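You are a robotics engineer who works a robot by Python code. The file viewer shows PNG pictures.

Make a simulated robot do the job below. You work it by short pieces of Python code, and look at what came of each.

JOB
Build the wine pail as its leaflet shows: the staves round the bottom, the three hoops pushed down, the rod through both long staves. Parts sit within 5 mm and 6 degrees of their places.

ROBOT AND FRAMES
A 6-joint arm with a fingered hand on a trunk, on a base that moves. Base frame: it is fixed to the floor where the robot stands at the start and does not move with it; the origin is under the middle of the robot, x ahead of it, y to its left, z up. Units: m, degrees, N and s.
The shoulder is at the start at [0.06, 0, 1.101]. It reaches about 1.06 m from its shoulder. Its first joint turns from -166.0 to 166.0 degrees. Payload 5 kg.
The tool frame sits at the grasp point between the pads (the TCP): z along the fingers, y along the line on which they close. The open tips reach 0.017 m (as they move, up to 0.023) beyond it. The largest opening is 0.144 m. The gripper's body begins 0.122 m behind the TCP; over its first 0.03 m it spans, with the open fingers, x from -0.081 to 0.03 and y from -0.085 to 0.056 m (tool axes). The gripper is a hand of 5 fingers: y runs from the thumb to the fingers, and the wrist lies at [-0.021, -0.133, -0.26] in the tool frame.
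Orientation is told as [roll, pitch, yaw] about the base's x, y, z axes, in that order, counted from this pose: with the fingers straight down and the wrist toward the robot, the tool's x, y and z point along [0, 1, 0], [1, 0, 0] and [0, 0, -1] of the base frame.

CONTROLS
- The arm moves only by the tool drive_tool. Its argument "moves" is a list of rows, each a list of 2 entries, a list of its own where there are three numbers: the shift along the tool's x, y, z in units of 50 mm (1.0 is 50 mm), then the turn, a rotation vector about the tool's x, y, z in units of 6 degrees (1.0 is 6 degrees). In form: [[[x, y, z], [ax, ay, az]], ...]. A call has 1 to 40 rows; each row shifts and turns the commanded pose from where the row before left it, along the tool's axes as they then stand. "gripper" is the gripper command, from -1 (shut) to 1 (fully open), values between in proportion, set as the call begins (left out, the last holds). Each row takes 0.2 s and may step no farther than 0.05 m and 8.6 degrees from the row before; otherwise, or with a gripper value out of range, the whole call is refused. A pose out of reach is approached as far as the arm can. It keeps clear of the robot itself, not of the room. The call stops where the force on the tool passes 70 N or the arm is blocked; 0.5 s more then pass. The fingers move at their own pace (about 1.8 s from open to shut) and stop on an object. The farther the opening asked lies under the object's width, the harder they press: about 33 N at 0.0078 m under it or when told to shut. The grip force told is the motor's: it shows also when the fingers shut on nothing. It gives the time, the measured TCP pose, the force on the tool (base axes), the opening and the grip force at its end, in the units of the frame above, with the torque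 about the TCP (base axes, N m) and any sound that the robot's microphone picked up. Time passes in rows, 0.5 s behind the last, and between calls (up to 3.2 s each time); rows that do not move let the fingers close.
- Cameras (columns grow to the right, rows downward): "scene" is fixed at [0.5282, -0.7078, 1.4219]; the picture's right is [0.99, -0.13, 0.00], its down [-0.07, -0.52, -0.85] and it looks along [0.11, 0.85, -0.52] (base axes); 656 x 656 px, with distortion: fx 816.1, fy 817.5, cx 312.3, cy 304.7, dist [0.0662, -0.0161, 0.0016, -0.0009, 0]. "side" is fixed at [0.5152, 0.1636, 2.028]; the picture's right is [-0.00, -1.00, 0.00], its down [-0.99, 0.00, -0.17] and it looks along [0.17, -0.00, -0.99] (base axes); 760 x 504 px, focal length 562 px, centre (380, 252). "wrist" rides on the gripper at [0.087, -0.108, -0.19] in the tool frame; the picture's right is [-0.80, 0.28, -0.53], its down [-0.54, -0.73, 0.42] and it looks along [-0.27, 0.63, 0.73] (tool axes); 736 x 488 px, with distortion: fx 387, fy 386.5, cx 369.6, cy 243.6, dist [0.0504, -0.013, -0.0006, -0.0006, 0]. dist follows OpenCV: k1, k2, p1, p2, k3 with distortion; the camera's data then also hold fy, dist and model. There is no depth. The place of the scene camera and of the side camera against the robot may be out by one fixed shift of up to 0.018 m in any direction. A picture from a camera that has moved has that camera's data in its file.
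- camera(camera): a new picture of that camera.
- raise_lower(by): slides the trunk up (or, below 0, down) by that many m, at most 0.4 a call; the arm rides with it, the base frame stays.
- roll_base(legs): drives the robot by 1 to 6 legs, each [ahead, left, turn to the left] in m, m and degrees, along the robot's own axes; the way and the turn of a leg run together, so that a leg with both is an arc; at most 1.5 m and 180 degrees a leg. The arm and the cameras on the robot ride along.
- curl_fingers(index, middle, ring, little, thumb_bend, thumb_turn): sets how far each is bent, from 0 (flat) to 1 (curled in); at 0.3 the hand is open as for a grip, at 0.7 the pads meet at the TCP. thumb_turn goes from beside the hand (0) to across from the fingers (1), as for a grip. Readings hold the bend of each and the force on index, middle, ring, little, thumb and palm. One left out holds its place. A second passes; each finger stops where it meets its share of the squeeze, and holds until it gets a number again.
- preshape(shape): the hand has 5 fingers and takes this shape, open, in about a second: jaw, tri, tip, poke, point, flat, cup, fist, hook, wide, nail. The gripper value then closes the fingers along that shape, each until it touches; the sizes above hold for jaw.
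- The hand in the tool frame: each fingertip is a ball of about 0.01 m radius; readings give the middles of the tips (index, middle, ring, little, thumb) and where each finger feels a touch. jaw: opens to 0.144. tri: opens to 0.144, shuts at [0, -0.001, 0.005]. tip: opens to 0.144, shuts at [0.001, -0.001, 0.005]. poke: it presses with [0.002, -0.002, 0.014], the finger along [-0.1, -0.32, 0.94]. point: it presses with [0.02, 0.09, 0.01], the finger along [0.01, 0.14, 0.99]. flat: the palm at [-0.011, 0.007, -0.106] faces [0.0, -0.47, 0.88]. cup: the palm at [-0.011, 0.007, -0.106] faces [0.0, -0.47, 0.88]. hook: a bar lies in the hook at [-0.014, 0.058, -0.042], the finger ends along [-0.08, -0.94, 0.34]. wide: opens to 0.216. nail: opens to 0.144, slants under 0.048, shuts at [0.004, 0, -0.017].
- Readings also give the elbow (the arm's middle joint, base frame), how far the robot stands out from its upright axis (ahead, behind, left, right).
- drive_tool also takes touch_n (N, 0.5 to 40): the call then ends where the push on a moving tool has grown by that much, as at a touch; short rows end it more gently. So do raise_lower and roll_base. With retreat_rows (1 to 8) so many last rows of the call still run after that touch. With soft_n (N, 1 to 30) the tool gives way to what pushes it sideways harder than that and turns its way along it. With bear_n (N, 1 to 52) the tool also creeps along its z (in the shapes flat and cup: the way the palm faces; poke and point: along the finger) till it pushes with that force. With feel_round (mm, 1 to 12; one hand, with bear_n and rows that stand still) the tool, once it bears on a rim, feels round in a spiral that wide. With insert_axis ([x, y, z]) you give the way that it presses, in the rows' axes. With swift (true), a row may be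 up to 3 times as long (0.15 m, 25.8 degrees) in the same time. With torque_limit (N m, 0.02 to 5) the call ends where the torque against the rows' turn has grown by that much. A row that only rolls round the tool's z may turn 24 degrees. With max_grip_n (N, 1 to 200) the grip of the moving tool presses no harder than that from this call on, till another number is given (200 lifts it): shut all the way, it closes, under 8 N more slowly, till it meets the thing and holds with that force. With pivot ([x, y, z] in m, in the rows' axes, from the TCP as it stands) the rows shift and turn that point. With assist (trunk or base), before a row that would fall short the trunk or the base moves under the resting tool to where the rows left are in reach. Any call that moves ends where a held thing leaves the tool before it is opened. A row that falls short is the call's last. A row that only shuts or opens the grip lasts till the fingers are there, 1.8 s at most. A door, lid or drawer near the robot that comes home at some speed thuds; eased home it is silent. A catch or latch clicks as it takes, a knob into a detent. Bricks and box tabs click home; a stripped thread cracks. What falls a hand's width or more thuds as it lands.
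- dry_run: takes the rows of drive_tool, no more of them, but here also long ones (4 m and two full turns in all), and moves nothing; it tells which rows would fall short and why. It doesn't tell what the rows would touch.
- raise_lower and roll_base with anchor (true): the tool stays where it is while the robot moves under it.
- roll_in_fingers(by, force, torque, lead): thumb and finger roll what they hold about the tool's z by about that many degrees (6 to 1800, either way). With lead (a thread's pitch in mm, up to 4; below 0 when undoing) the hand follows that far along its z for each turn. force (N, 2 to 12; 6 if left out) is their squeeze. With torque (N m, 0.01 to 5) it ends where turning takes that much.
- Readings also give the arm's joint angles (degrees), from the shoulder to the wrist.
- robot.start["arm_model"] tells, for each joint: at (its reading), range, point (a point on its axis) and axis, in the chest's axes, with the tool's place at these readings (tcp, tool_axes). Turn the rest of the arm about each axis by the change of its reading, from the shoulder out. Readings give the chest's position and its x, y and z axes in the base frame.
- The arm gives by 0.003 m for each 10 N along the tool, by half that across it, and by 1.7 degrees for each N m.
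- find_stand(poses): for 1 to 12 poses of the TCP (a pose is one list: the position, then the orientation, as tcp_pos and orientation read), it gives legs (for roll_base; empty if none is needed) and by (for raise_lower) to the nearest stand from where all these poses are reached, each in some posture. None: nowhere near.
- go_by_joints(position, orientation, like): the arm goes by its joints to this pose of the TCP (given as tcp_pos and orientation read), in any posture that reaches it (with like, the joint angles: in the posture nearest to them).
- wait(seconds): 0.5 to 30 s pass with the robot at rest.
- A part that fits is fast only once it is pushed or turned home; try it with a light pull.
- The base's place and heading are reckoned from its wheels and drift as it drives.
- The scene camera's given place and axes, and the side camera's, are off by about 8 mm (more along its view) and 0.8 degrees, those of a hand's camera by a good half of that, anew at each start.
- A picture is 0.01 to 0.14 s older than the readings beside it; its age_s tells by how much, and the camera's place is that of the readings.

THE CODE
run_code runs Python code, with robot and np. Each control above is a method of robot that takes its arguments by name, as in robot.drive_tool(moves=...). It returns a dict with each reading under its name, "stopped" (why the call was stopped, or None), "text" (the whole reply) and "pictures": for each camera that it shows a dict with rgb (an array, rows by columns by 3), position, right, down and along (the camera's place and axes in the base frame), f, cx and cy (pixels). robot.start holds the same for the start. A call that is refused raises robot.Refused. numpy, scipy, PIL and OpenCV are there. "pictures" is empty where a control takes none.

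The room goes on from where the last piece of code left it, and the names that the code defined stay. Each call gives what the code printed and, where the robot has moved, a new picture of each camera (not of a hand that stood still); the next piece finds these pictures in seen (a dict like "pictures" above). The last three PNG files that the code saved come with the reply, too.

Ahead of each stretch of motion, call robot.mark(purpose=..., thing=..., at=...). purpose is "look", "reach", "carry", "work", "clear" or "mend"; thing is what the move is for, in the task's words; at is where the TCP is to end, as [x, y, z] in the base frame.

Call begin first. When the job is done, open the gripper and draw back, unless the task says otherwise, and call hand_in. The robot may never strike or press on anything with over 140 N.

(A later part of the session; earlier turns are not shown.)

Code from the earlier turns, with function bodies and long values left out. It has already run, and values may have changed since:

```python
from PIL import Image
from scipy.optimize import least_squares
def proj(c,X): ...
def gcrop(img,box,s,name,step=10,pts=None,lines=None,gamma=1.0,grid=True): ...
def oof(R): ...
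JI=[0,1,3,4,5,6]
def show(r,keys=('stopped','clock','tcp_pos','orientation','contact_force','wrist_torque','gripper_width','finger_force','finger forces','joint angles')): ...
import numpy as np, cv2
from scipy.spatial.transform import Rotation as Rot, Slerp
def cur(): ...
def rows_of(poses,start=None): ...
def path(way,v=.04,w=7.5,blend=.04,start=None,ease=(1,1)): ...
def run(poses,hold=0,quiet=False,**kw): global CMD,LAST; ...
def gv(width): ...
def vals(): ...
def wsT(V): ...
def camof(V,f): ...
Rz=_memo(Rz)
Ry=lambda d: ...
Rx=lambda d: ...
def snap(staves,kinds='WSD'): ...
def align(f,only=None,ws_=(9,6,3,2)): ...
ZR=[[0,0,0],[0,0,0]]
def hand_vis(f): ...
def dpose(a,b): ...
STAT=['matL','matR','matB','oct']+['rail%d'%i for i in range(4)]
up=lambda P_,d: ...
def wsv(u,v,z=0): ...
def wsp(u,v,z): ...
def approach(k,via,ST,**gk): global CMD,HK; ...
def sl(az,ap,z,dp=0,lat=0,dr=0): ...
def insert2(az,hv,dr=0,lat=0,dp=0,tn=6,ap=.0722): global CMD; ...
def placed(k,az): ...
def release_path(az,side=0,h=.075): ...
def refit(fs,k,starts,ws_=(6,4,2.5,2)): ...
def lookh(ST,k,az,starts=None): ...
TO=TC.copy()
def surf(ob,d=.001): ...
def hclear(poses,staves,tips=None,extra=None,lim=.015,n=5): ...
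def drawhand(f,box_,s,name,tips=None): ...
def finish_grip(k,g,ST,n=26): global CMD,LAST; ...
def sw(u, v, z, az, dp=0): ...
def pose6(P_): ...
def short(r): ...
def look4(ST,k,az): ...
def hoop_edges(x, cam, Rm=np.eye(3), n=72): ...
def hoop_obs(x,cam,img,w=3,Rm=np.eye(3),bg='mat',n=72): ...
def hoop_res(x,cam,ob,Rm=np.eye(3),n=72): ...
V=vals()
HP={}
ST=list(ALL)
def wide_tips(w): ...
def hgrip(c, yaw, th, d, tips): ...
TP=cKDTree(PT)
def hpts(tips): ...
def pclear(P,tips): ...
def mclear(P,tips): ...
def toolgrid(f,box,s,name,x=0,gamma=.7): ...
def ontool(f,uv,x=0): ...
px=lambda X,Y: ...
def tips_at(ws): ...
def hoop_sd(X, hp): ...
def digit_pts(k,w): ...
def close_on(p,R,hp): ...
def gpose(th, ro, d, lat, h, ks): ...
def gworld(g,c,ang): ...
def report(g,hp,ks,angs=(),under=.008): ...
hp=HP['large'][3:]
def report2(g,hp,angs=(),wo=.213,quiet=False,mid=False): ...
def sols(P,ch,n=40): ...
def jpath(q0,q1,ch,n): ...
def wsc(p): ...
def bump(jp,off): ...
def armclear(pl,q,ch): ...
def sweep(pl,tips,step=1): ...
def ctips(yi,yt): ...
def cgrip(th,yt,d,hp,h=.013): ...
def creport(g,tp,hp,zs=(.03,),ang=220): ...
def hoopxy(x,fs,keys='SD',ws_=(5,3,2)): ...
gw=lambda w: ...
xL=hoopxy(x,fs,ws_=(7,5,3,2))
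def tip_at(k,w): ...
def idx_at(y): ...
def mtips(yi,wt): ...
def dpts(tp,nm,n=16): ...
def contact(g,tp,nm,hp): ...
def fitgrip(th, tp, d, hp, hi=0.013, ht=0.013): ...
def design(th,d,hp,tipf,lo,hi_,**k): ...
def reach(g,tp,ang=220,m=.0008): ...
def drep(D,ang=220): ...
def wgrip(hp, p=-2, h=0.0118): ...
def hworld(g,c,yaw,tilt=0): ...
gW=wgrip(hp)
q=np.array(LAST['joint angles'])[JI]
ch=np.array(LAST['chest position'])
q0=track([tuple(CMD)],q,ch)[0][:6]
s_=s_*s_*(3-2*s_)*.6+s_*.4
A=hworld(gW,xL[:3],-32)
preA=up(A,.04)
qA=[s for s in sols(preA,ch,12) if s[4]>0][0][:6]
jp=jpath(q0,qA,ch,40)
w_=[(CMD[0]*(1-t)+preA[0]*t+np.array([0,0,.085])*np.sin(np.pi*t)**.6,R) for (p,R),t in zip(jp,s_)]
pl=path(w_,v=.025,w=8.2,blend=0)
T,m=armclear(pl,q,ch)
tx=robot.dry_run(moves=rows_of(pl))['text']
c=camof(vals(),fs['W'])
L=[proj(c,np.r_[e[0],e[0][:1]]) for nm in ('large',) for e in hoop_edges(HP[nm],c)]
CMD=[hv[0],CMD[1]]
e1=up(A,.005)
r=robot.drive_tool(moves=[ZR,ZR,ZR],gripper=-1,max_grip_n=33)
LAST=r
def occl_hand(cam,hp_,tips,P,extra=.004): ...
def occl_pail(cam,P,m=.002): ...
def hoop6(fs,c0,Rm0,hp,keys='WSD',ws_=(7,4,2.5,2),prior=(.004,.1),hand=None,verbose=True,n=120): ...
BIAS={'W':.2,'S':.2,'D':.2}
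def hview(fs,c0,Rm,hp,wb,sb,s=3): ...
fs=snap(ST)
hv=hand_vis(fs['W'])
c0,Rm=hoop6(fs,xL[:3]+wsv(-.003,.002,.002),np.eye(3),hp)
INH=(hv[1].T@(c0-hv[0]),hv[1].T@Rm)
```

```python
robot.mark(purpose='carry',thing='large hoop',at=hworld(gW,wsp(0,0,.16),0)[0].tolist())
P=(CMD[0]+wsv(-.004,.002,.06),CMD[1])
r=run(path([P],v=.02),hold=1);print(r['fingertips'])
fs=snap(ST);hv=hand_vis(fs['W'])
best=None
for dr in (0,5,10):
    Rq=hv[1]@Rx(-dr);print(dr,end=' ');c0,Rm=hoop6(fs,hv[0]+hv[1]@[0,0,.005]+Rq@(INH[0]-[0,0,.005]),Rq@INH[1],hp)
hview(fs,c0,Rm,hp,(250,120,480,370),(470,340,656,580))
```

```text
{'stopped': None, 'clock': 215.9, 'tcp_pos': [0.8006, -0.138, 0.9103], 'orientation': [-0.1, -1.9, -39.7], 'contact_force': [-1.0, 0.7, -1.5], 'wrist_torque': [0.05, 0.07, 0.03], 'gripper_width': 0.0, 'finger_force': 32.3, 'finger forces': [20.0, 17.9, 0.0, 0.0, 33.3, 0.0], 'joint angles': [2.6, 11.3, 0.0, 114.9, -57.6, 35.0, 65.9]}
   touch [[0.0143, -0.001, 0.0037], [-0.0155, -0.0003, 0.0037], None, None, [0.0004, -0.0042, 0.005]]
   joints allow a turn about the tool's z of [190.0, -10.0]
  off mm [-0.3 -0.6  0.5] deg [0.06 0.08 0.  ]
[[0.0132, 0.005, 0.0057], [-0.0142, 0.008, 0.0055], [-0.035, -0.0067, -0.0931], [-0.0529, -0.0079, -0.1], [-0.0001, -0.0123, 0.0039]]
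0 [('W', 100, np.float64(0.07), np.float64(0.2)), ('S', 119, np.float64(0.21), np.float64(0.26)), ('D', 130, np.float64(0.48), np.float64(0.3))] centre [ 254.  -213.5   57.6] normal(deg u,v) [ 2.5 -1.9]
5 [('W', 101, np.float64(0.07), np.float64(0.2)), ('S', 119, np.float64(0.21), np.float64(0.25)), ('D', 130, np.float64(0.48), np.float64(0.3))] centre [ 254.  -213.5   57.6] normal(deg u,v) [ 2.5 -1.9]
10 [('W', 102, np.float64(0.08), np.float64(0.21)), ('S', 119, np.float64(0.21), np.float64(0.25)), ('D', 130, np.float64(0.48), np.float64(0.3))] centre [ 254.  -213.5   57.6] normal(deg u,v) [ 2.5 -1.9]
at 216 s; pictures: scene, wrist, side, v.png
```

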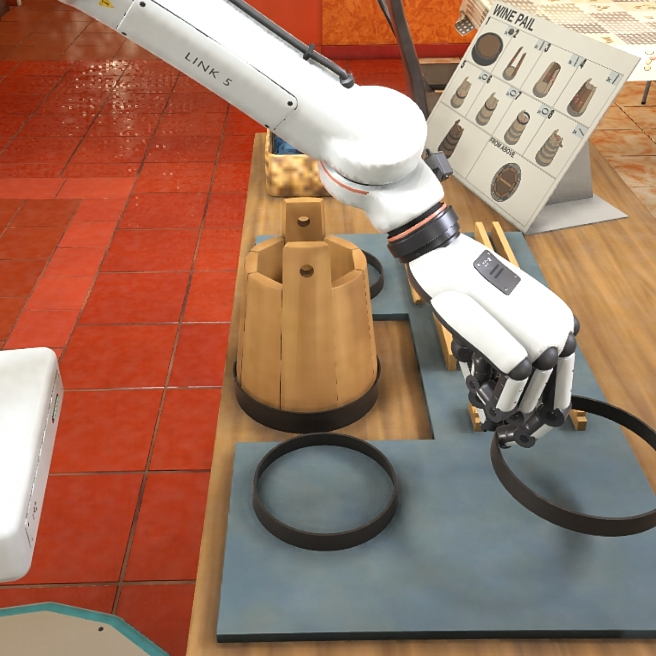

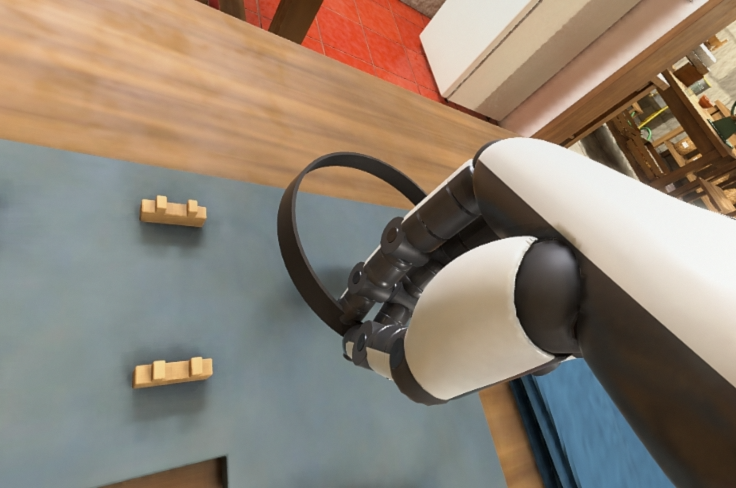

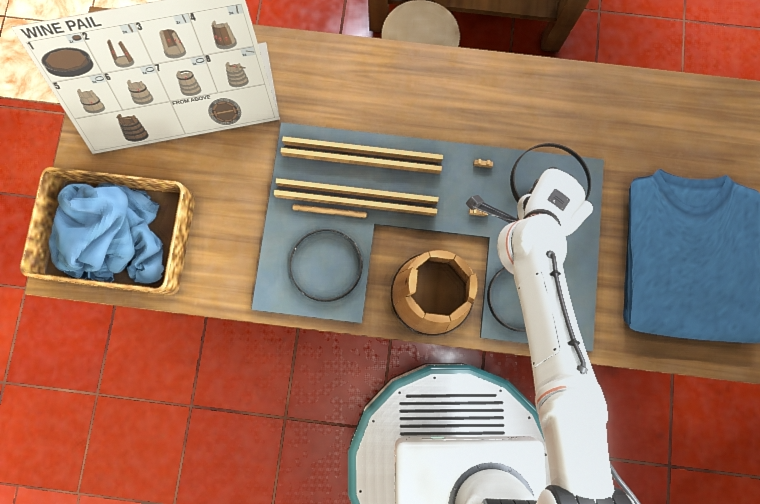

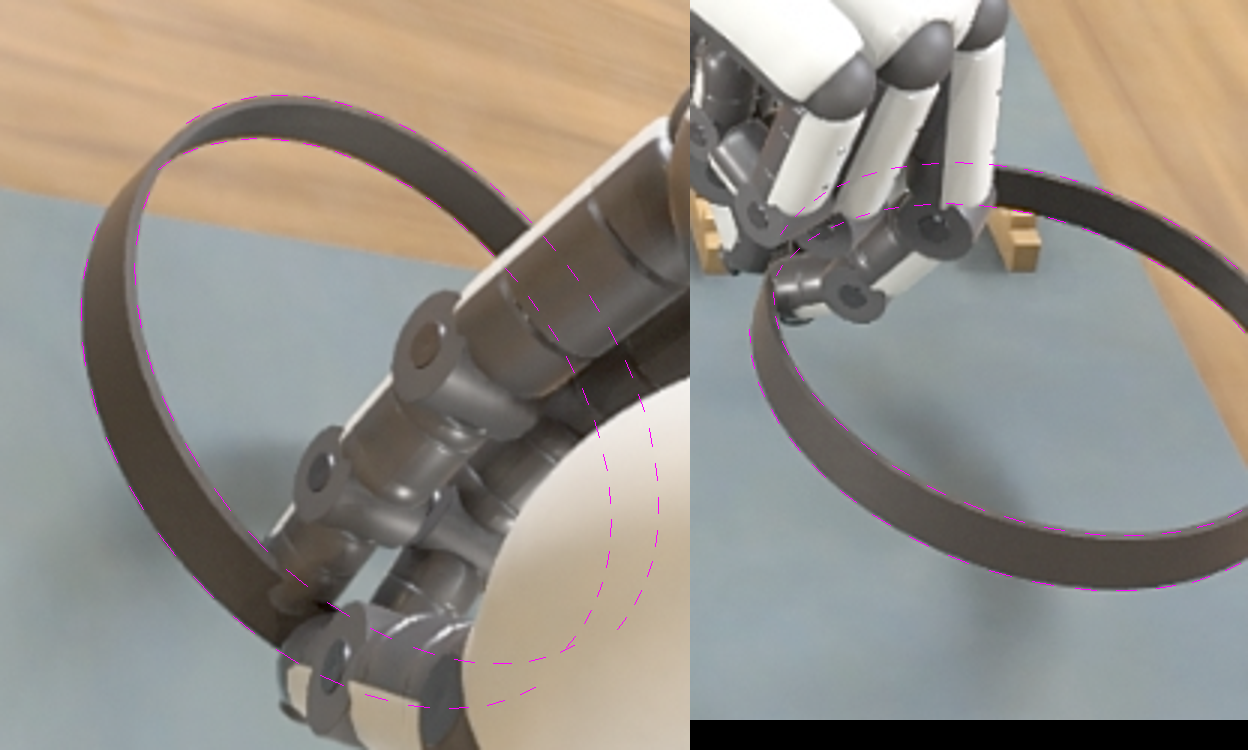

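```python
INH=(hv[1].T@(c0-hv[0]),hv[1].T@Rm);print(INH[0],INH[1][:,2])
def hpose(u,v,z,tilt,yaw=0):
    # tool pose that puts the held hoop's bottom centre at (u,v,z), far side down by tilt
    n=INH[1][:,2];y=np.array([0,1.,0]);ex=y-n*(n@y);ex/=np.linalg.norm(ex);Bt=np.c_[ex,np.cross(n,ex),n]
    R=Rz(float(V['ws'][2]+yaw))@Ry(tilt)@Bt.T;return wsp(u,v,z)-R@INH[0],R
def hoop_pts(P,hp):
    a=np.linspace(0,2*np.pi,120,endpoint=False);e=np.c_[np.cos(a),np.sin(a),0*a];Rto,t,h,dR=hp
    X=np.vstack([e*(Rto-t)+[0,0,h],e*(Rto-t+dR/2)+[0,0,h/2],e*(Rto-t+dR),e*(Rto+dR)]);return P[0]+P[1]@INH[0]+X@(P[1]@INH[1]).T
def hsweep(pl,hp): return [round(TP.query(hoop_pts(P,hp))[0].min()*1e3,1) for P in pl]
def hrep(P): c=wsc(P[0]+P[1]@INH[0]);return (c*1e3).round(1),np.degrees((P[1]@INH[1])[:,2]@wsT(V)[1])[:2].round(1)
way=[hpose(.235,-.2,.15,2,-27),hpose(.14,-.13,.245,0,-17),hpose(.015,-.015,.25,0,-6),hpose(0,0,.222,1,-5),hpose(-.002,0,.186,3,-5)]
pl=path(way,v=.035,w=5,blend=.03);q=np.array(LAST['joint angles'])[JI];T,m=armclear(pl,q,ch);print(len(pl),m,T[::3].round(1));print(hsweep(pl,hp));tpc=np.array(LAST['fingertips']);print(sweep(pl,tpc))
REL=hpose(-.0102,0,.154,7,-5);print(hsweep([REL],hp),sweep([REL],tpc),sweep([REL],TO));hclear([way[-1],REL],ST,tpc);hclear([REL,REL],ST,TO)
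tx=robot.dry_run(moves=rows_of(pl))['text'];print(tx)
```

```text
[0.001  0.0744 0.0231] [-0.006   0.0863 -0.9963]
16 80 [[  2.3   9.8 115.3 -56.8  35.7  64.1   0.    0.1]
 [  1.8  -0.8 115.2 -47.   41.7  45.4   0.    0.1]
 [ -3.4 -15.1 120.8 -43.6  48.4  35.3   0.    0.1]
 [-13.3 -27.  126.5 -45.3  56.2  32.8   0.    0.1]
 [-29.9 -35.7 131.6 -52.   66.2  37.8   0.    0.1]
 [-33.3 -34.6 138.2 -51.4  61.7  44.7   0.    0.1]]
[np.float64(167.9), np.float64(164.7), np.float64(160.4), np.float64(150.4), np.float64(127.2), np.float64(107.3), np.float64(87.1), np.float64(67.7), np.float64(46.1), np.float64(37.9), np.float64(38.8), np.float64(41.0), np.float64(40.3), np.float64(24.0), np.float64(16.8), np.float64(14.8)]
[(91, 76), (101, 99), (115, 131), (115, 160), (99, 180), (87, 201), (74, 221), (66, 241), (49, 247), (40, 248), (40, 249), (43, 250), (55, 251), (53, 228), (41, 205), (31, 192)]
[np.float64(0.5)] [(8, 165)] [(3, 164)]
  hand: [('F2', 'f1', 7.7, 1.0), ('F2', 'f0', 9.3, 1.0), ('F1', 'f0', 11.9, 1.0)]
  hand: [('F2', 'f0', 3.3, 0.0), ('F2', 'f1', 3.9, 0.0), ('F1', 'f0', 4.8, 0.0), ('F3', 'f1', 11.5, 0.0)]
every row is in reach
fingertips at the last pose, as now bent (base frame): [[0.568, 0.085, 1.034], [0.564, 0.058, 1.034], [0.542, 0.041, 1.132], [0.537, 0.024, 1.139], [0.549, 0.076, 1.035]]
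at 216 s; pictures: scene, wrist, side
```

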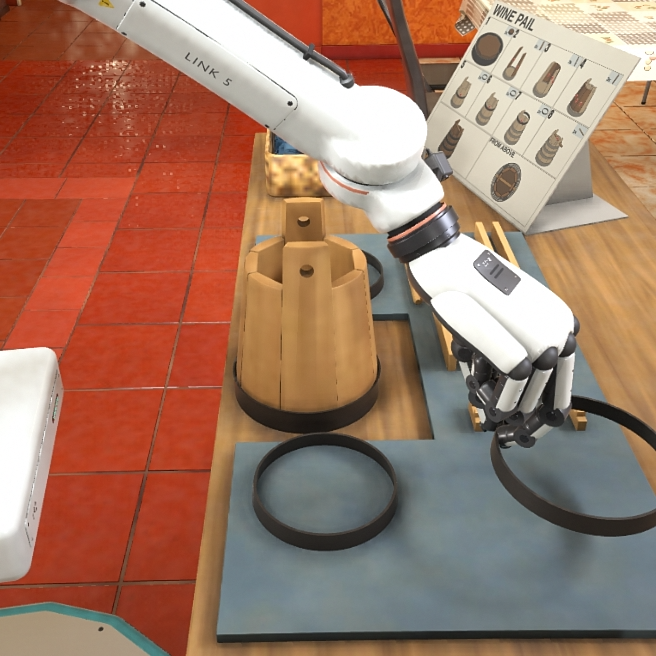

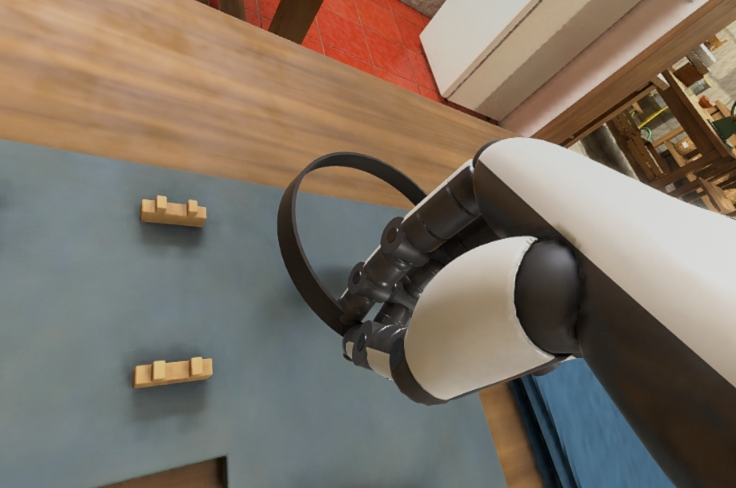

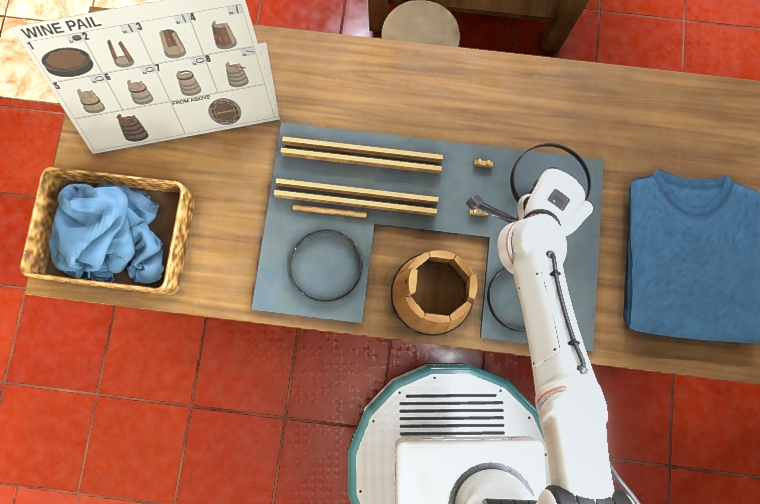

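```python
way=[hpose(.235,-.2,.15,2,-27),hpose(.14,-.13,.243,0,-17),hpose(.012,-.012,.246,0,-6),hpose(0,0,.228,1,-5)]
pl=path(way,v=.033,w=5,blend=.025)+path([hpose(-.002,0,.186,3,-5)],v=.012,start=way[-1],ease=(0,1))
r=run(pl,hold=1);print(short(LAST))
fs=snap(ST);align(fs['W'],only=STAT);hv=hand_vis(fs['W']);print(dpose(hv,CMD))
c0,Rm=hoop6(fs,hv[0]+hv[1]@INH[0],hv[1]@INH[1],hp,hand=hv)
hview(fs,c0,Rm,hp,(170,120,480,420),(220,160,420,360))
```

```text
{'stopped': None, 'clock': 221.0, 'tcp_pos': [0.5595, 0.074, 1.0397], 'orientation': [-0.2, -2.3, -12.4], 'contact_force': [0.1, -1.1, -1.3], 'wrist_torque': [0.05, 0.11, 0.01], 'gripper_width': 0.0, 'finger_force': 33.2, 'finger forces': [16.3, 15.0, 0.0, 0.0, 29.7, 0.0], 'joint angles': [-33.0, -35.0, 0.0, 138.5, -51.4, 61.2, 44.7]}
   touch [[0.0101, -0.0002, 0.0034], [-0.0128, -0.0012, 0.0033], None, None, [-0.0005, -0.0033, 0.0044]]
   joints allow a turn about the tool's z of [190.0, 0.0]
  off mm [-0.9 -2.   1.2] deg [ 0.06 -0.37  0.18]
[]
n153 [ 0.0006  0.0004  0.0005  0.0011 -0.0007  0.0011] 342 0.11
(array([-1. , -1.3,  0.5]), array([ 0.09, -0.4 ,  0.14]))
[('W', 53, np.float64(0.2), np.float64(0.47)), ('S', 79, np.float64(-0.06), np.float64(0.95)), ('D', 124, np.float64(0.58), np.float64(0.83))] centre [ -2.8  -4.2 183.2] normal(deg u,v) [ 3.7 -3.2]
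at 221 s; pictures: scene, wrist, side, v.png
```

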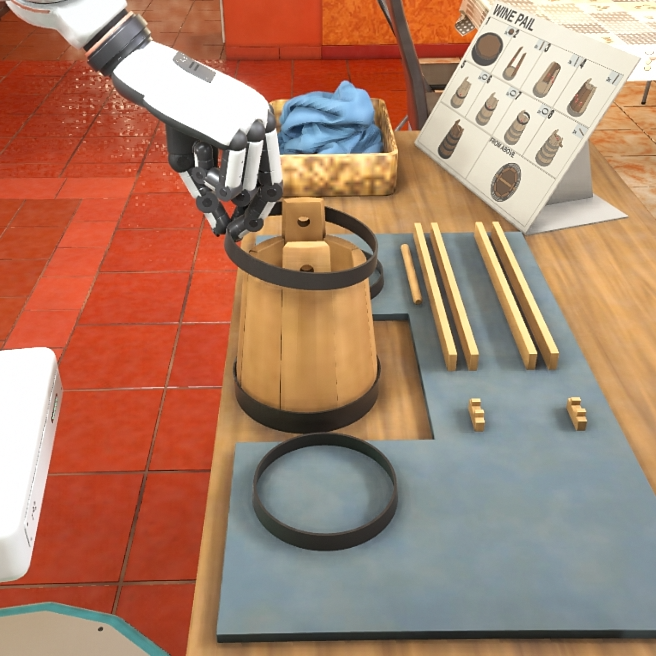

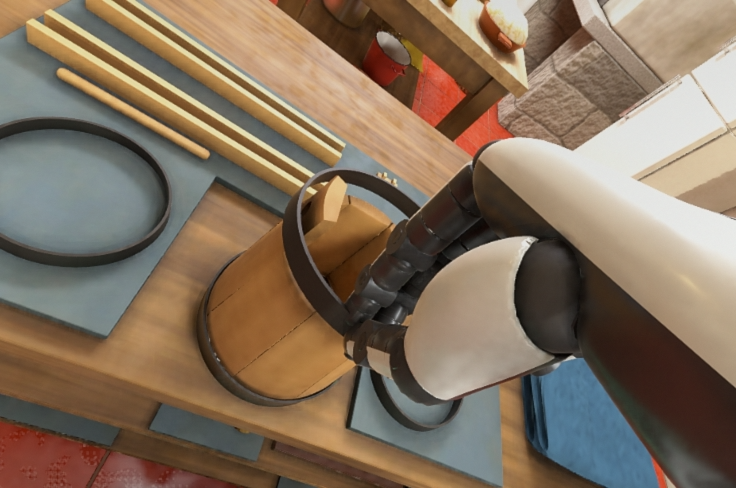

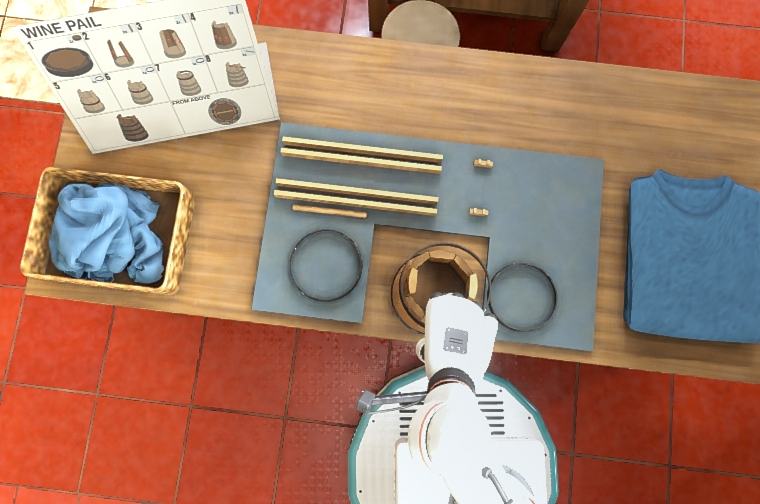

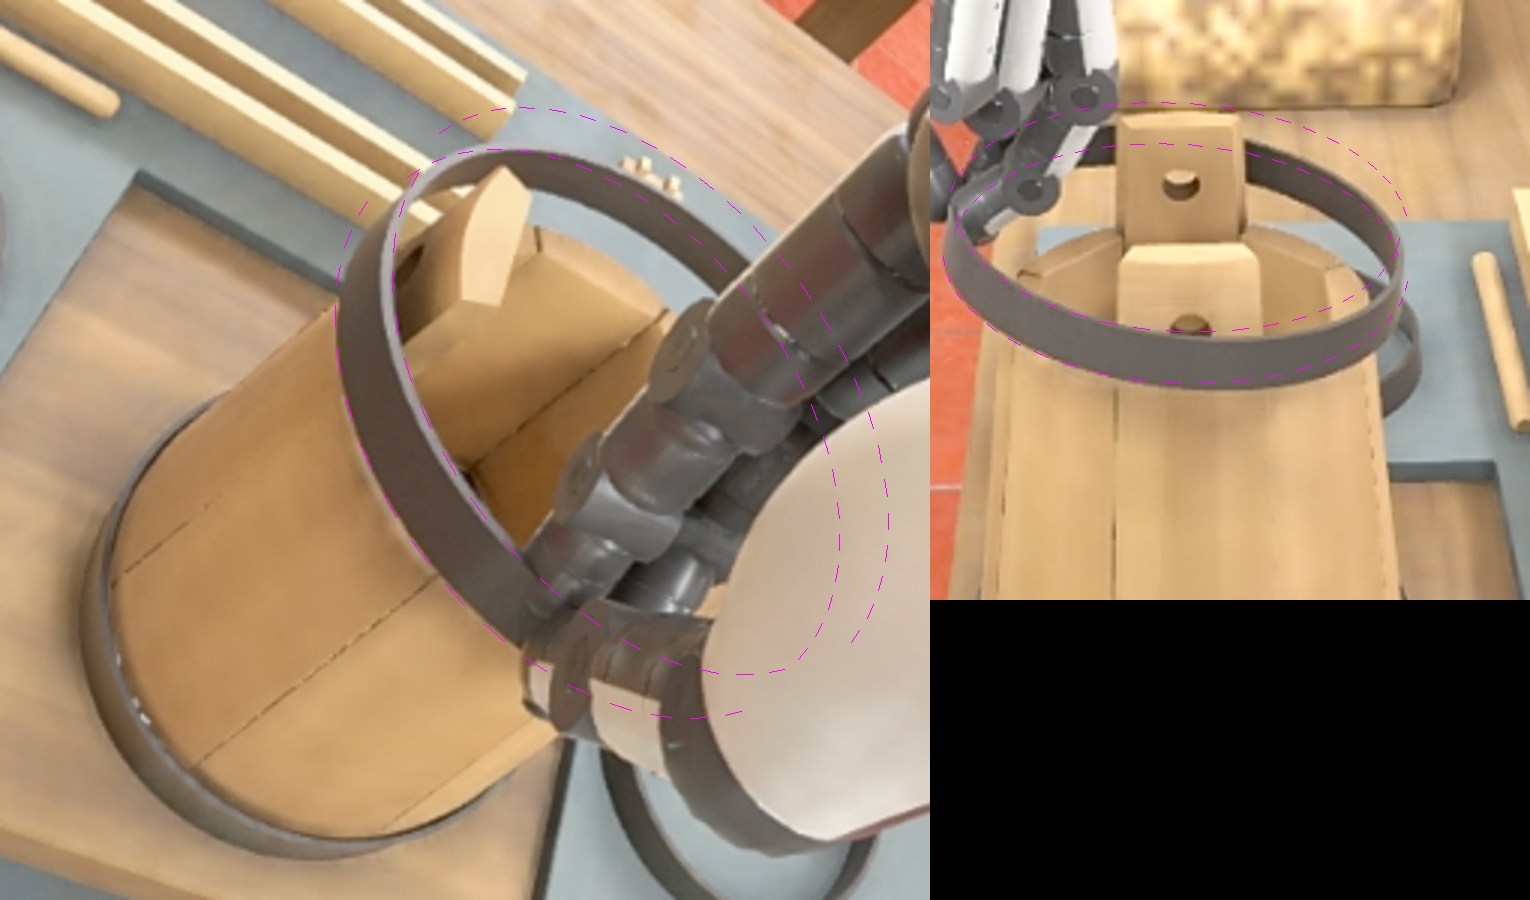

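```python
def hoopfit(fs,hv,hp,drs=(0,3,6,9)):
    best=None
    for dr in drs:
        Rq=hv[1]@Rx(-dr);c0,Rm=hoop6(fs,hv[0]+hv[1]@[0,0,.005]+Rq@(INH[0]-[0,0,.005]),Rq@INH[1],hp,hand=hv,verbose=False,ws_=(5,3,2))
        sc=0
        for k in 'WS':
            c=camof(vals(),fs[k]);o=hoop_obs(np.r_[c0,hp],c,fs[k]['cam']['rgb'],2,Rm,None,120);sc+=np.exp(-((hoop_res(np.r_[c0,hp],c,o,Rm,120)-.2)/.5)**2).sum()
        if best is None or sc>best[0]: best=(sc,c0,Rm)
    return hoop6(fs,best[1],best[2],hp,hand=hv,ws_=(2,))
c0,Rm=hoopfit(fs,hv,hp);hview(fs,c0,Rm,hp,(170,120,480,420),(220,160,420,360))
INH=(hv[1].T@(c0-hv[0]),hv[1].T@Rm);print(INH[0],INH[1][:,2])
```

```text
[('W', 53, np.float64(0.28), np.float64(0.52)), ('S', 75, np.float64(-0.09), np.float64(0.78)), ('D', 127, np.float64(0.6), np.float64(0.83))] centre [ -2.9  -4.2 183.3] normal(deg u,v) [ 3.7 -3.1]
[-0.0021  0.0743  0.0268] [-0.0509  0.1088 -0.9928]
at 221 s; pictures: v.png
```

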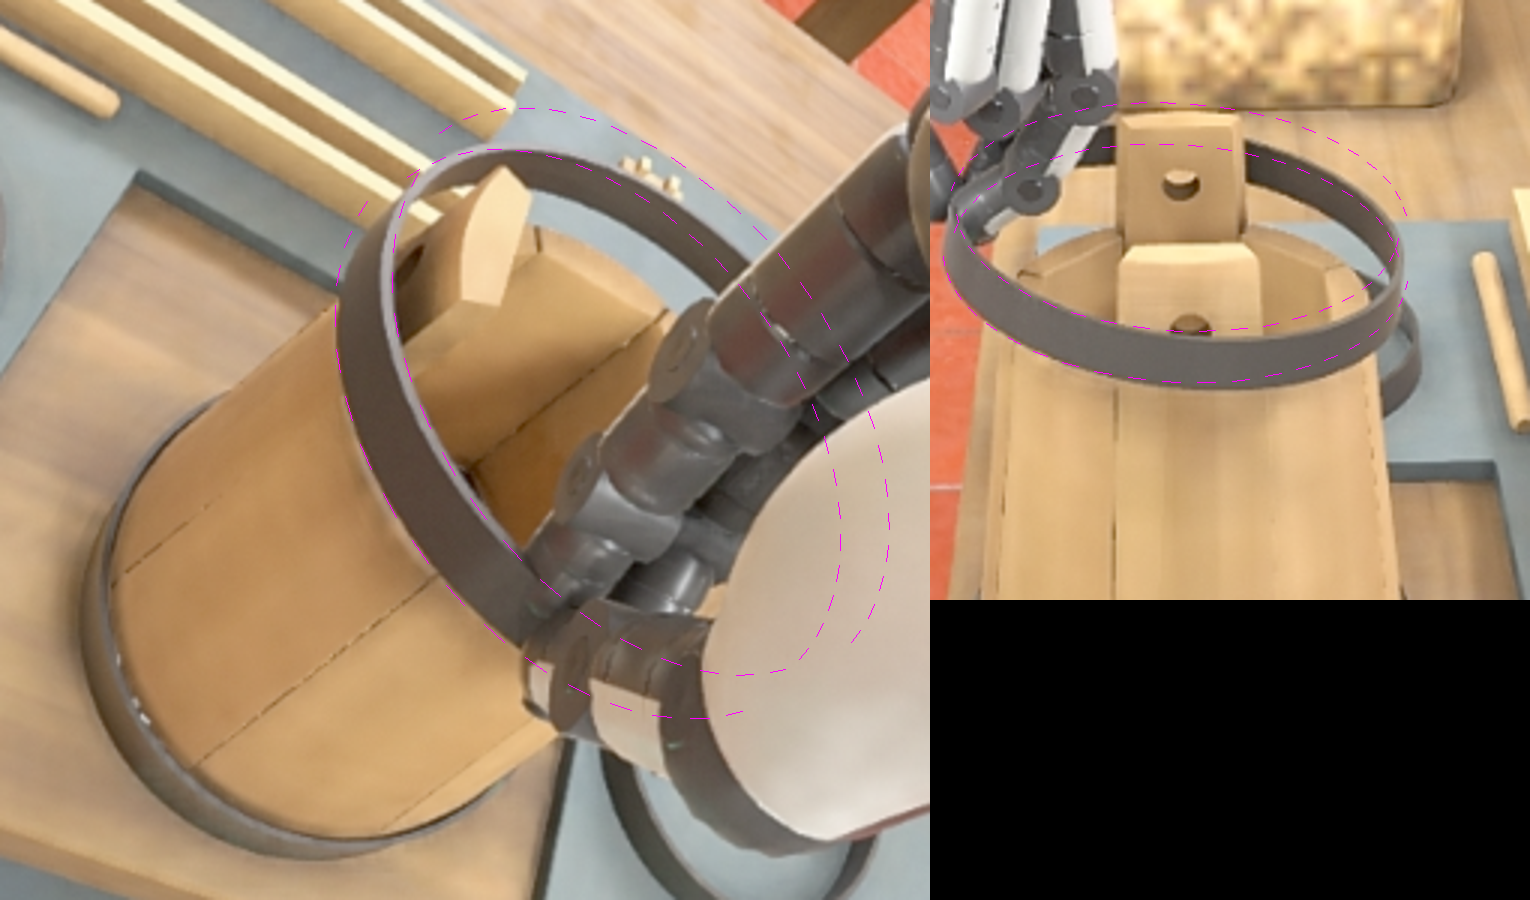

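```python
_hf=hoopfit
hoopfit=lambda fs,hv,hp,drs=(0,3,6,9):_hf(fs,hv,hp,[-d for d in drs])
c0,Rm=hoopfit(fs,hv,hp);hview(fs,c0,Rm,hp,(170,120,480,420),(220,160,420,360))
INH=(hv[1].T@(c0-hv[0]),hv[1].T@Rm);print(INH[0],INH[1][:,2])
```

```text
[('W', 81, np.float64(0.53), np.float64(0.44)), ('S', 147, np.float64(0.03), np.float64(0.28)), ('D', 130, np.float64(0.73), np.float64(0.56))] centre [ -4.2  -6.3 178.1] normal(deg u,v) [ 8.2 -0.1]
[-0.0043  0.0729  0.032 ] [ 0.0075  0.1835 -0.983 ]
at 221 s; pictures: v.png
```

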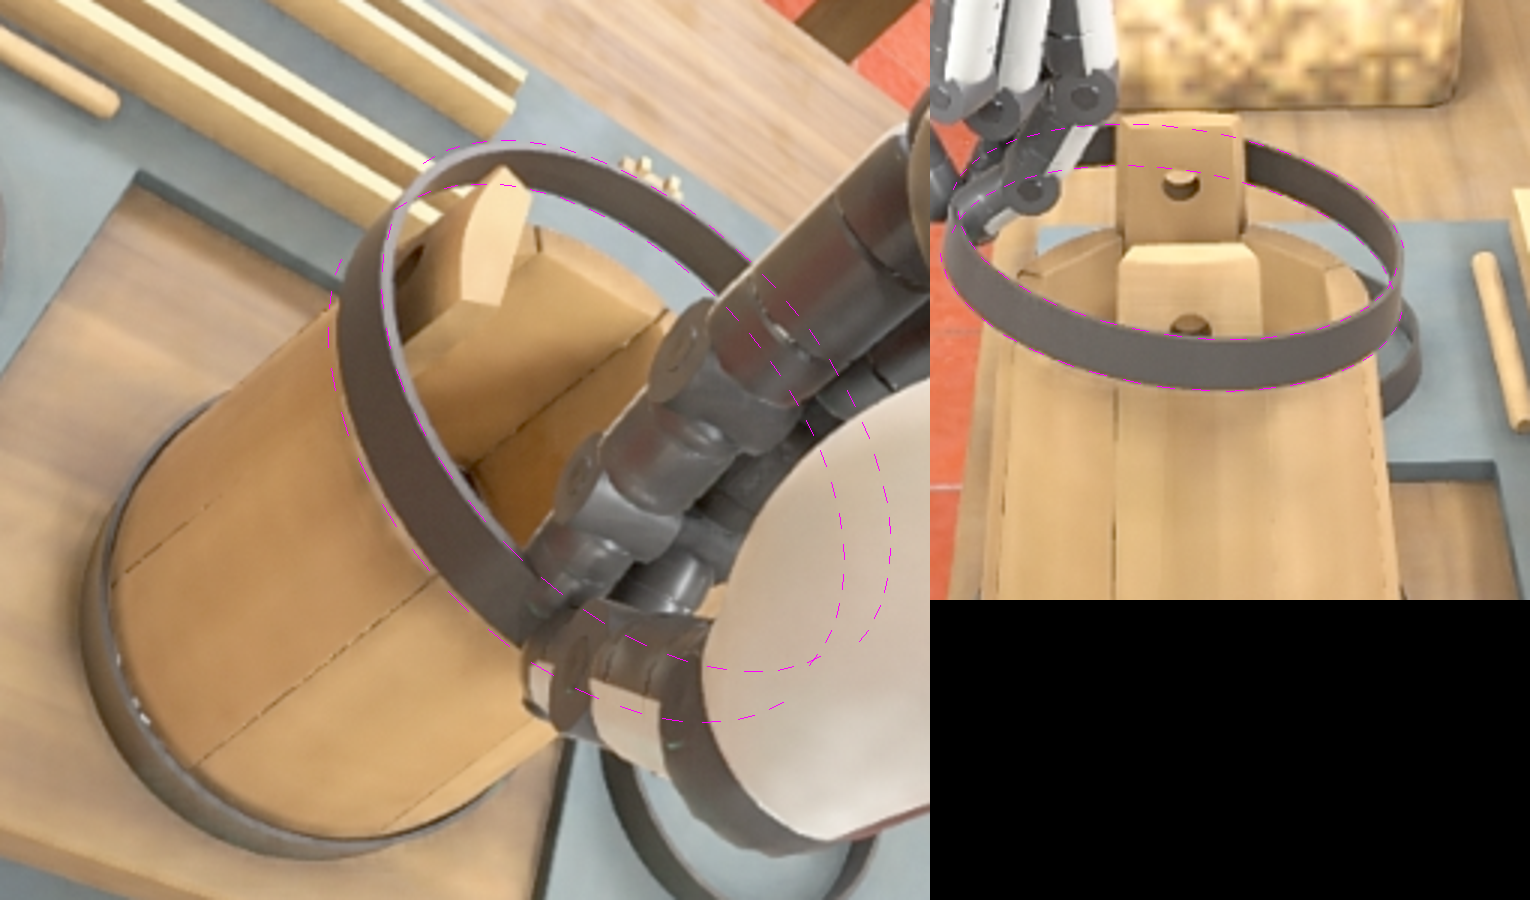

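```python
for ro in (.0811,.0806,.0801,.0796):
    hq=hp.copy();hq[0]=ro;print(ro,end=' ');c1,R1=hoop6(fs,c0,Rm,hq,hand=hv,ws_=(4,3,2,2),prior=(.01,.1))
hq[0]=.0803;c1,R1=hoop6(fs,c0,Rm,hq,hand=hv,ws_=(4,3,2,2),prior=(.01,.1));hview(fs,c1,R1,hq,(170,120,480,420),(220,160,420,360))
```

```text
0.0811 [('W', 81, np.float64(0.53), np.float64(0.44)), ('S', 147, np.float64(0.03), np.float64(0.28)), ('D', 130, np.float64(0.73), np.float64(0.56))] centre [ -4.2  -6.3 178.1] normal(deg u,v) [ 8.2 -0.1]
0.0806 [('W', 88, np.float64(0.67), np.float64(0.61)), ('S', 147, np.float64(-0.0), np.float64(0.29)), ('D', 130, np.float64(0.67), np.float64(0.5))] centre [ -4.   -6.1 177.7] normal(deg u,v) [ 7.9 -0.2]
0.0801 [('W', 83, np.float64(0.49), np.float64(0.33)), ('S', 148, np.float64(-0.02), np.float64(0.33)), ('D', 134, np.float64(0.66), np.float64(0.51))] centre [ -4.   -7.  178.1] normal(deg u,v) [ 7.8 -0.5]
0.0796 [('W', 83, np.float64(0.47), np.float64(0.31)), ('S', 149, np.float64(0.02), np.float64(0.37)), ('D', 130, np.float64(0.54), np.float64(0.53))] centre [ -3.6  -6.5 177.6] normal(deg u,v) [ 7.5 -0.5]
[('W', 85, np.float64(0.5), np.float64(0.32)), ('S', 148, np.float64(0.03), np.float64(0.27)), ('D', 133, np.float64(0.63), np.float64(0.51))] centre [ -4.2  -7.1 178.3] normal(deg u,v) [ 7.9 -0.4]
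at 221 s; pictures: v.png
```

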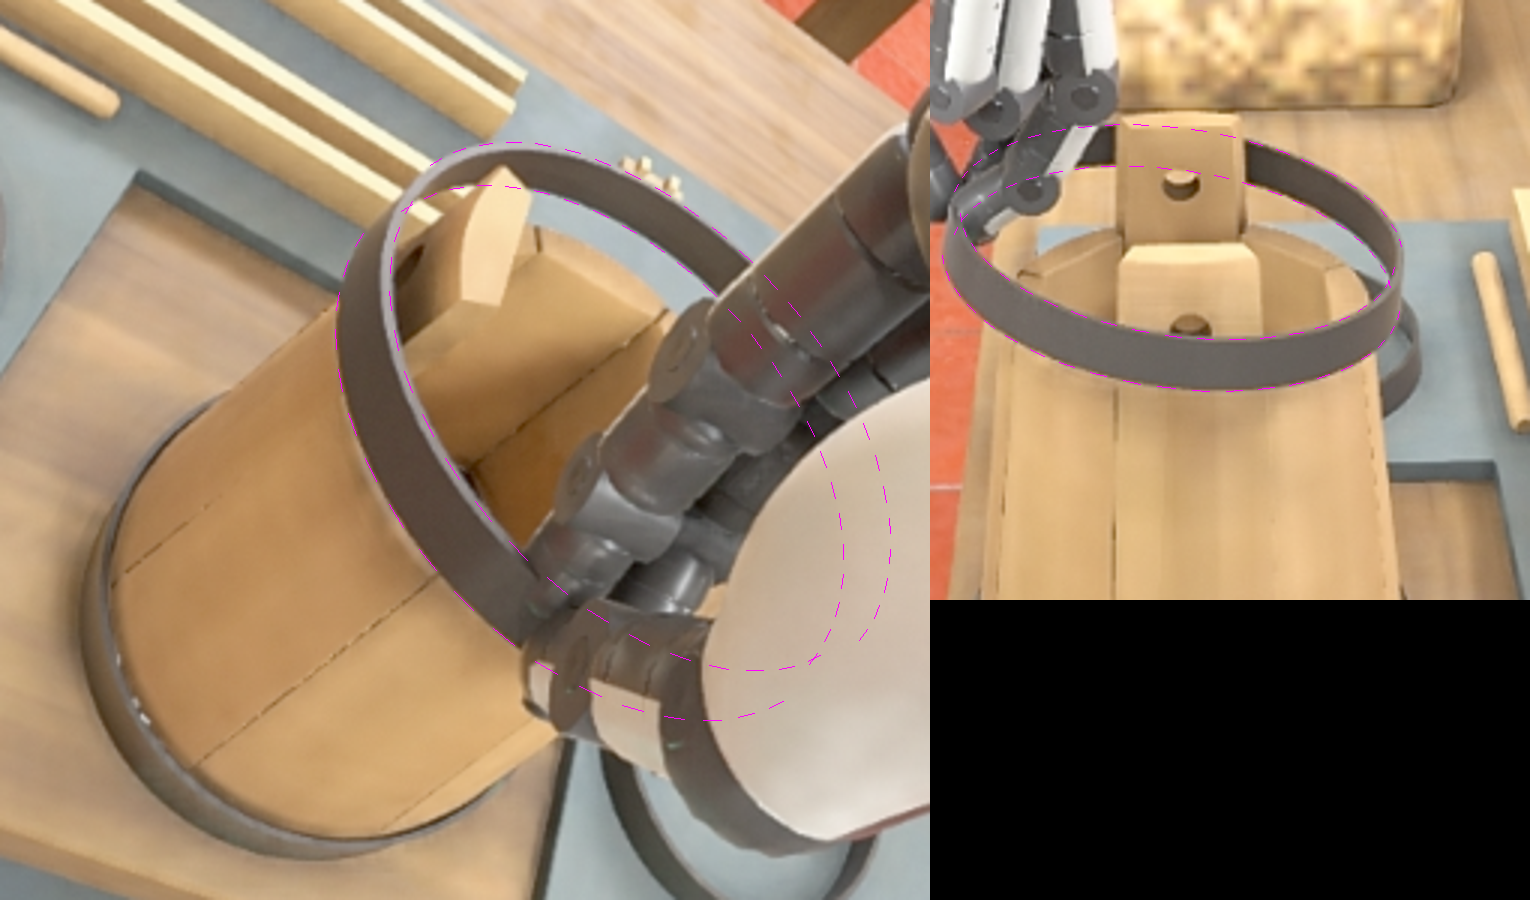

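```python
hp[0]=.0804;HP['large'][3]=.0804
c0=(c0+c1)/2;INH=(hv[1].T@(c0-hv[0]),hv[1].T@Rm);CMD=list(hv)
tpc=np.array(LAST['fingertips']);REL=hpose(-.0085,0,.1545,6.5,-5);mid=hpose(-.005,-.001,.166,6.5,-5)
pl=path([mid,REL],v=.007,w=1.5,blend=.005);print(hsweep(pl,hp),sweep(pl,tpc),sweep([REL],tips_at(.014)),oof(REL[1]))
r=run(pl,touch_n=4)
fs=snap(ST);align(fs['W'],only=STAT);hv=hand_vis(fs['W']);print(dpose(hv,CMD))
c0,Rm=hoopfit(fs,hv,hp,(0,2,4));hview(fs,c0,Rm,hp,(170,120,480,420),(220,160,420,360));INH=(hv[1].T@(c0-hv[0]),hv[1].T@Rm);print(hsweep([hv],hp),sweep([hv],tpc))
```

```text
[np.float64(7.2), np.float64(6.1), np.float64(5.9), np.float64(4.4), np.float64(2.8), np.float64(1.8)] [(29, 189), (25, 185), (19, 179), (14, 173), (11, 168), (9, 166)] [(6, 165)] [  0.4377  -4.0715 -12.5703]
{'stopped': None, 'clock': 222.7, 'tcp_pos': [0.5552, 0.0823, 1.013], 'orientation': [0.2, -3.8, -12.6], 'contact_force': [-0.3, 0.2, -1.1], 'wrist_torque': [0.02, 0.1, 0.03], 'gripper_width': 0.0, 'finger_force': 33.3, 'finger forces': [18.3, 16.3, 0.0, 0.1, 31.7, 0.1], 'joint angles': [-35.8, -35.0, 0.0, 142.7, -55.1, 58.1, 53.1]}
   touch [[0.0098, 0.0003, 0.0043], [-0.0152, -0.0009, 0.0028], None, None, [-0.0007, -0.0042, 0.0041]]
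   joints allow a turn about the tool's z of [190.0, 0.0]
  off mm [ 0.   0.3 -0. ] deg [-0.17  0.32 -0.05]
n156 [ 0.0012 -0.0013  0.0008  0.     -0.001   0.0015] 334 0.12
(array([ 0.3, -0.5, -0.3]), array([-0.21,  0.34, -0.06]))
[('W', 63, np.float64(0.45), np.float64(0.27)), ('S', 119, np.float64(0.01), np.float64(0.33)), ('D', 109, np.float64(0.48), np.float64(0.38))] centre [ -9.4  -4.5 154. ] normal(deg u,v) [7.1 0.1]
[np.float64(0.3)] [(9, 166)]
at 223 s; pictures: scene, wrist, side, v.png
```

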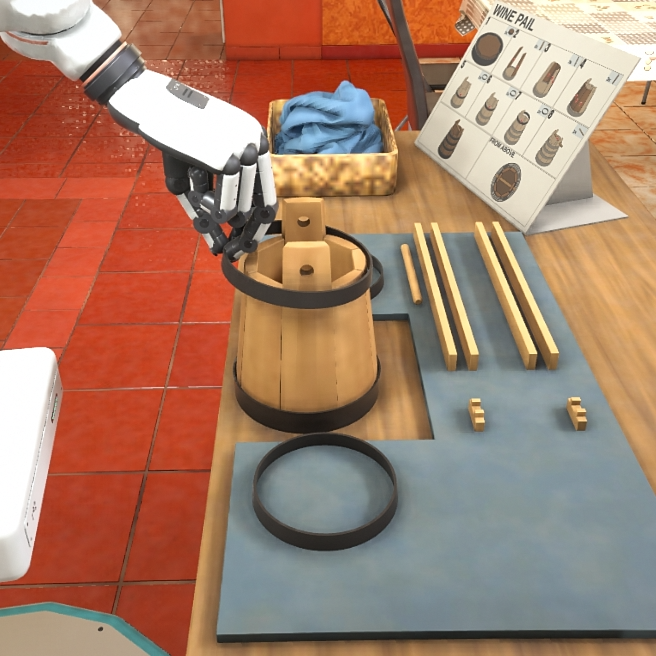

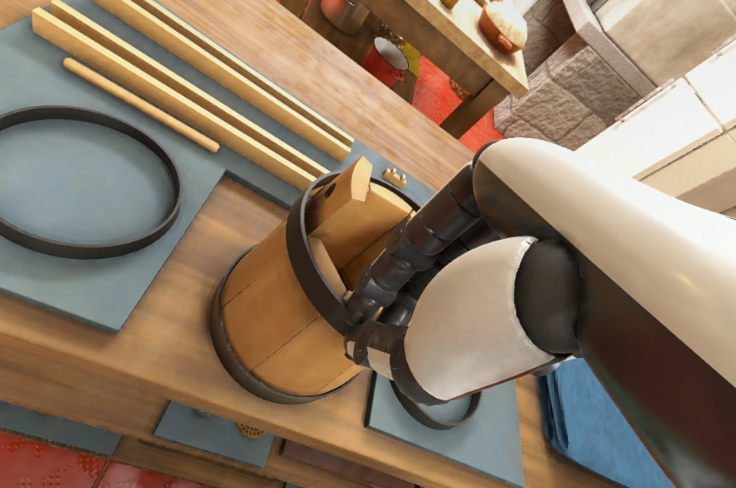

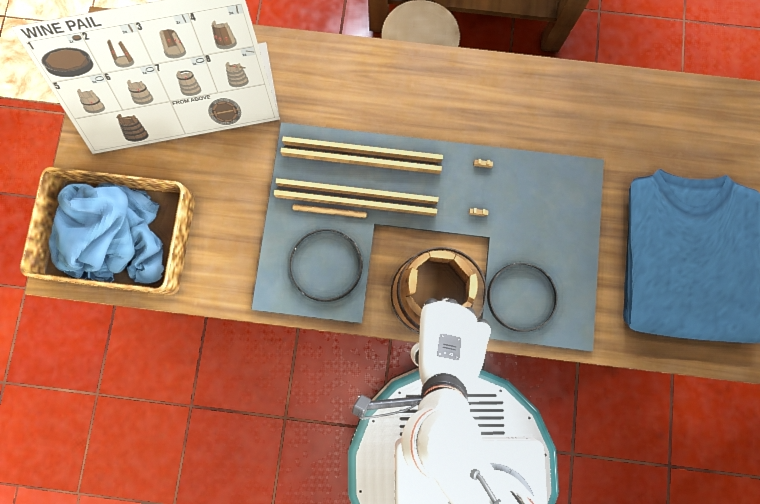

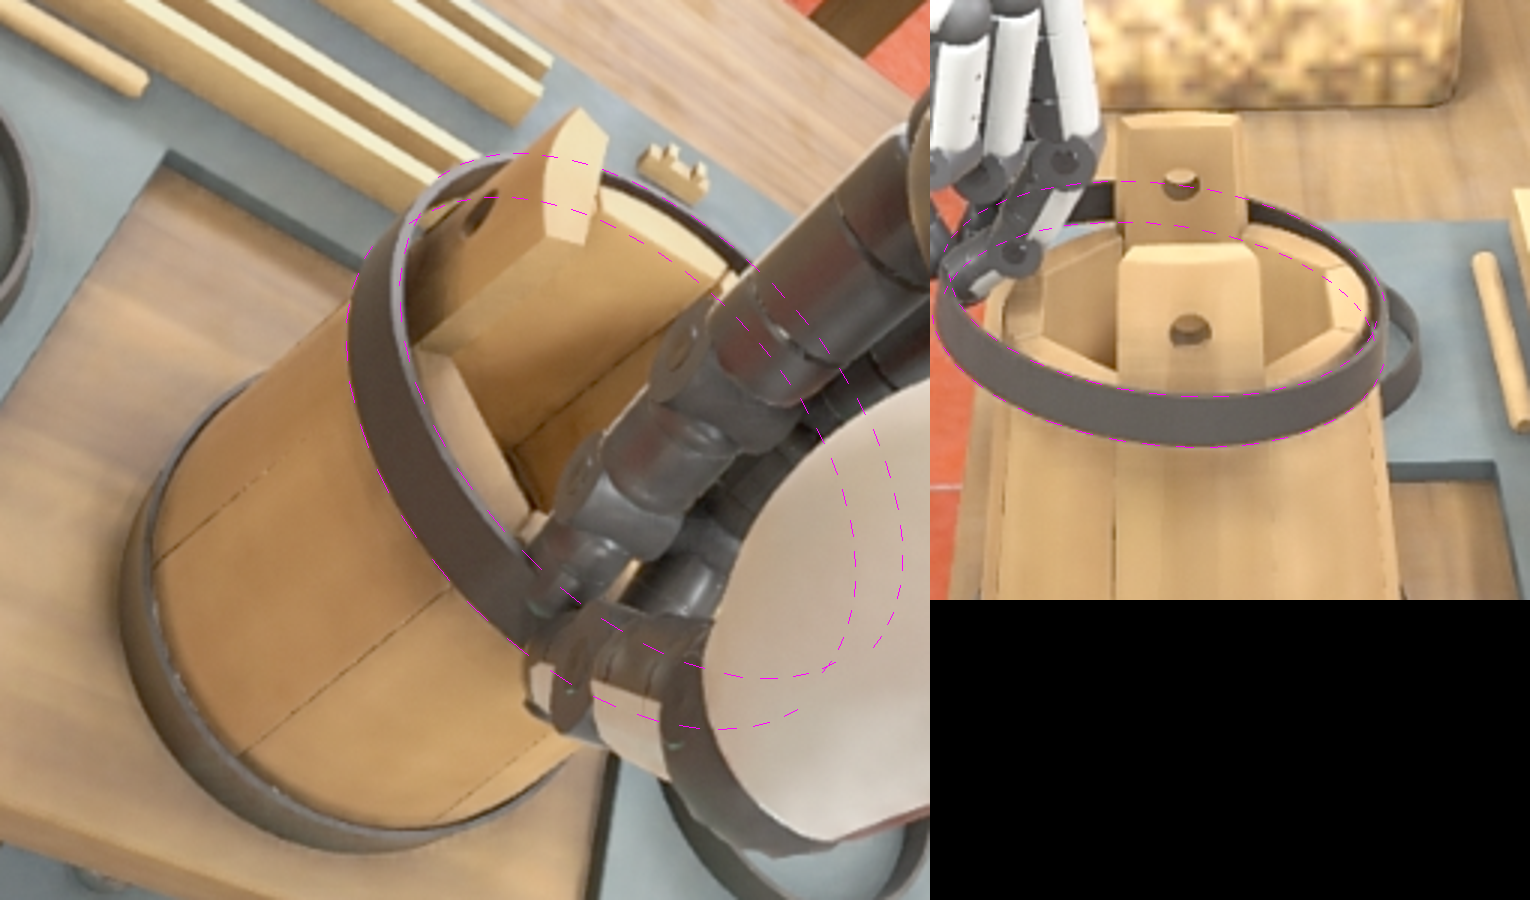

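```python
robot.mark(purpose='clear',thing='large hoop',at=CMD[0].tolist())
r=robot.drive_tool(moves=[ZR],gripper=gv(.018));LAST=r;print(r['text'])
fs=snap(ST);align(fs['W'],only=STAT);hv=hand_vis(fs['W'])
gcrop(fs['S']['cam']['rgb'],(215,180,405,445),3.6,'v.png',grid=False,gamma=.75)
```

```text
clock: 224.2
tcp_pos: [0.555, 0.0818, 1.0128]
orientation: [0.3, -3.9, -12.6]
contact_force: [-0.6, -0.2, -0.4]
mean force: [0.25, -0.01, -0.51]
wrist_torque: [-0.02, 0.01, 0.0]
gripper_width: 0.0176
finger_force: 0.2
shape: tri
bend: [0.65, 0.65, 0.96, 0.97, 0.65, 1.0]
finger forces: [0.0, 0.0, 0.0, 0.0, 0.0, 0.0]
fingertips: [[0.0127, 0.0186, 0.0059], [-0.0131, 0.0191, 0.0052], [-0.0351, -0.0097, -0.0801], [-0.0522, -0.0118, -0.0891], [-0.0005, -0.0196, 0.0041]]
joint angles: [-35.8, -35.1, 0.0, 142.9, -55.2, 58.1, 53.2]
elbow: [0.0775, -0.1438, 1.3512]
joints allow a turn about the tool's z of: [190.0, 0.0]
trunk travel left (down, up): [-0.449, 0.141]
robot x, y, heading: [0.1531, -0.0433, 0.2]
stands out: [0.469, 0.319, 0.319, 0.319]
chest position: [0.156, -0.0433, 1.039]
chest axes: [[1.0, -0.0012, 0.0001], [0.0012, 1.0, -0.0005], [-0.0001, 0.0005, 1.0]]
n159 [-0.     -0.0005  0.0002  0.0004 -0.0003  0.0018] 333 0.12
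at 224 s; pictures: scene, wrist, side, v.png
```

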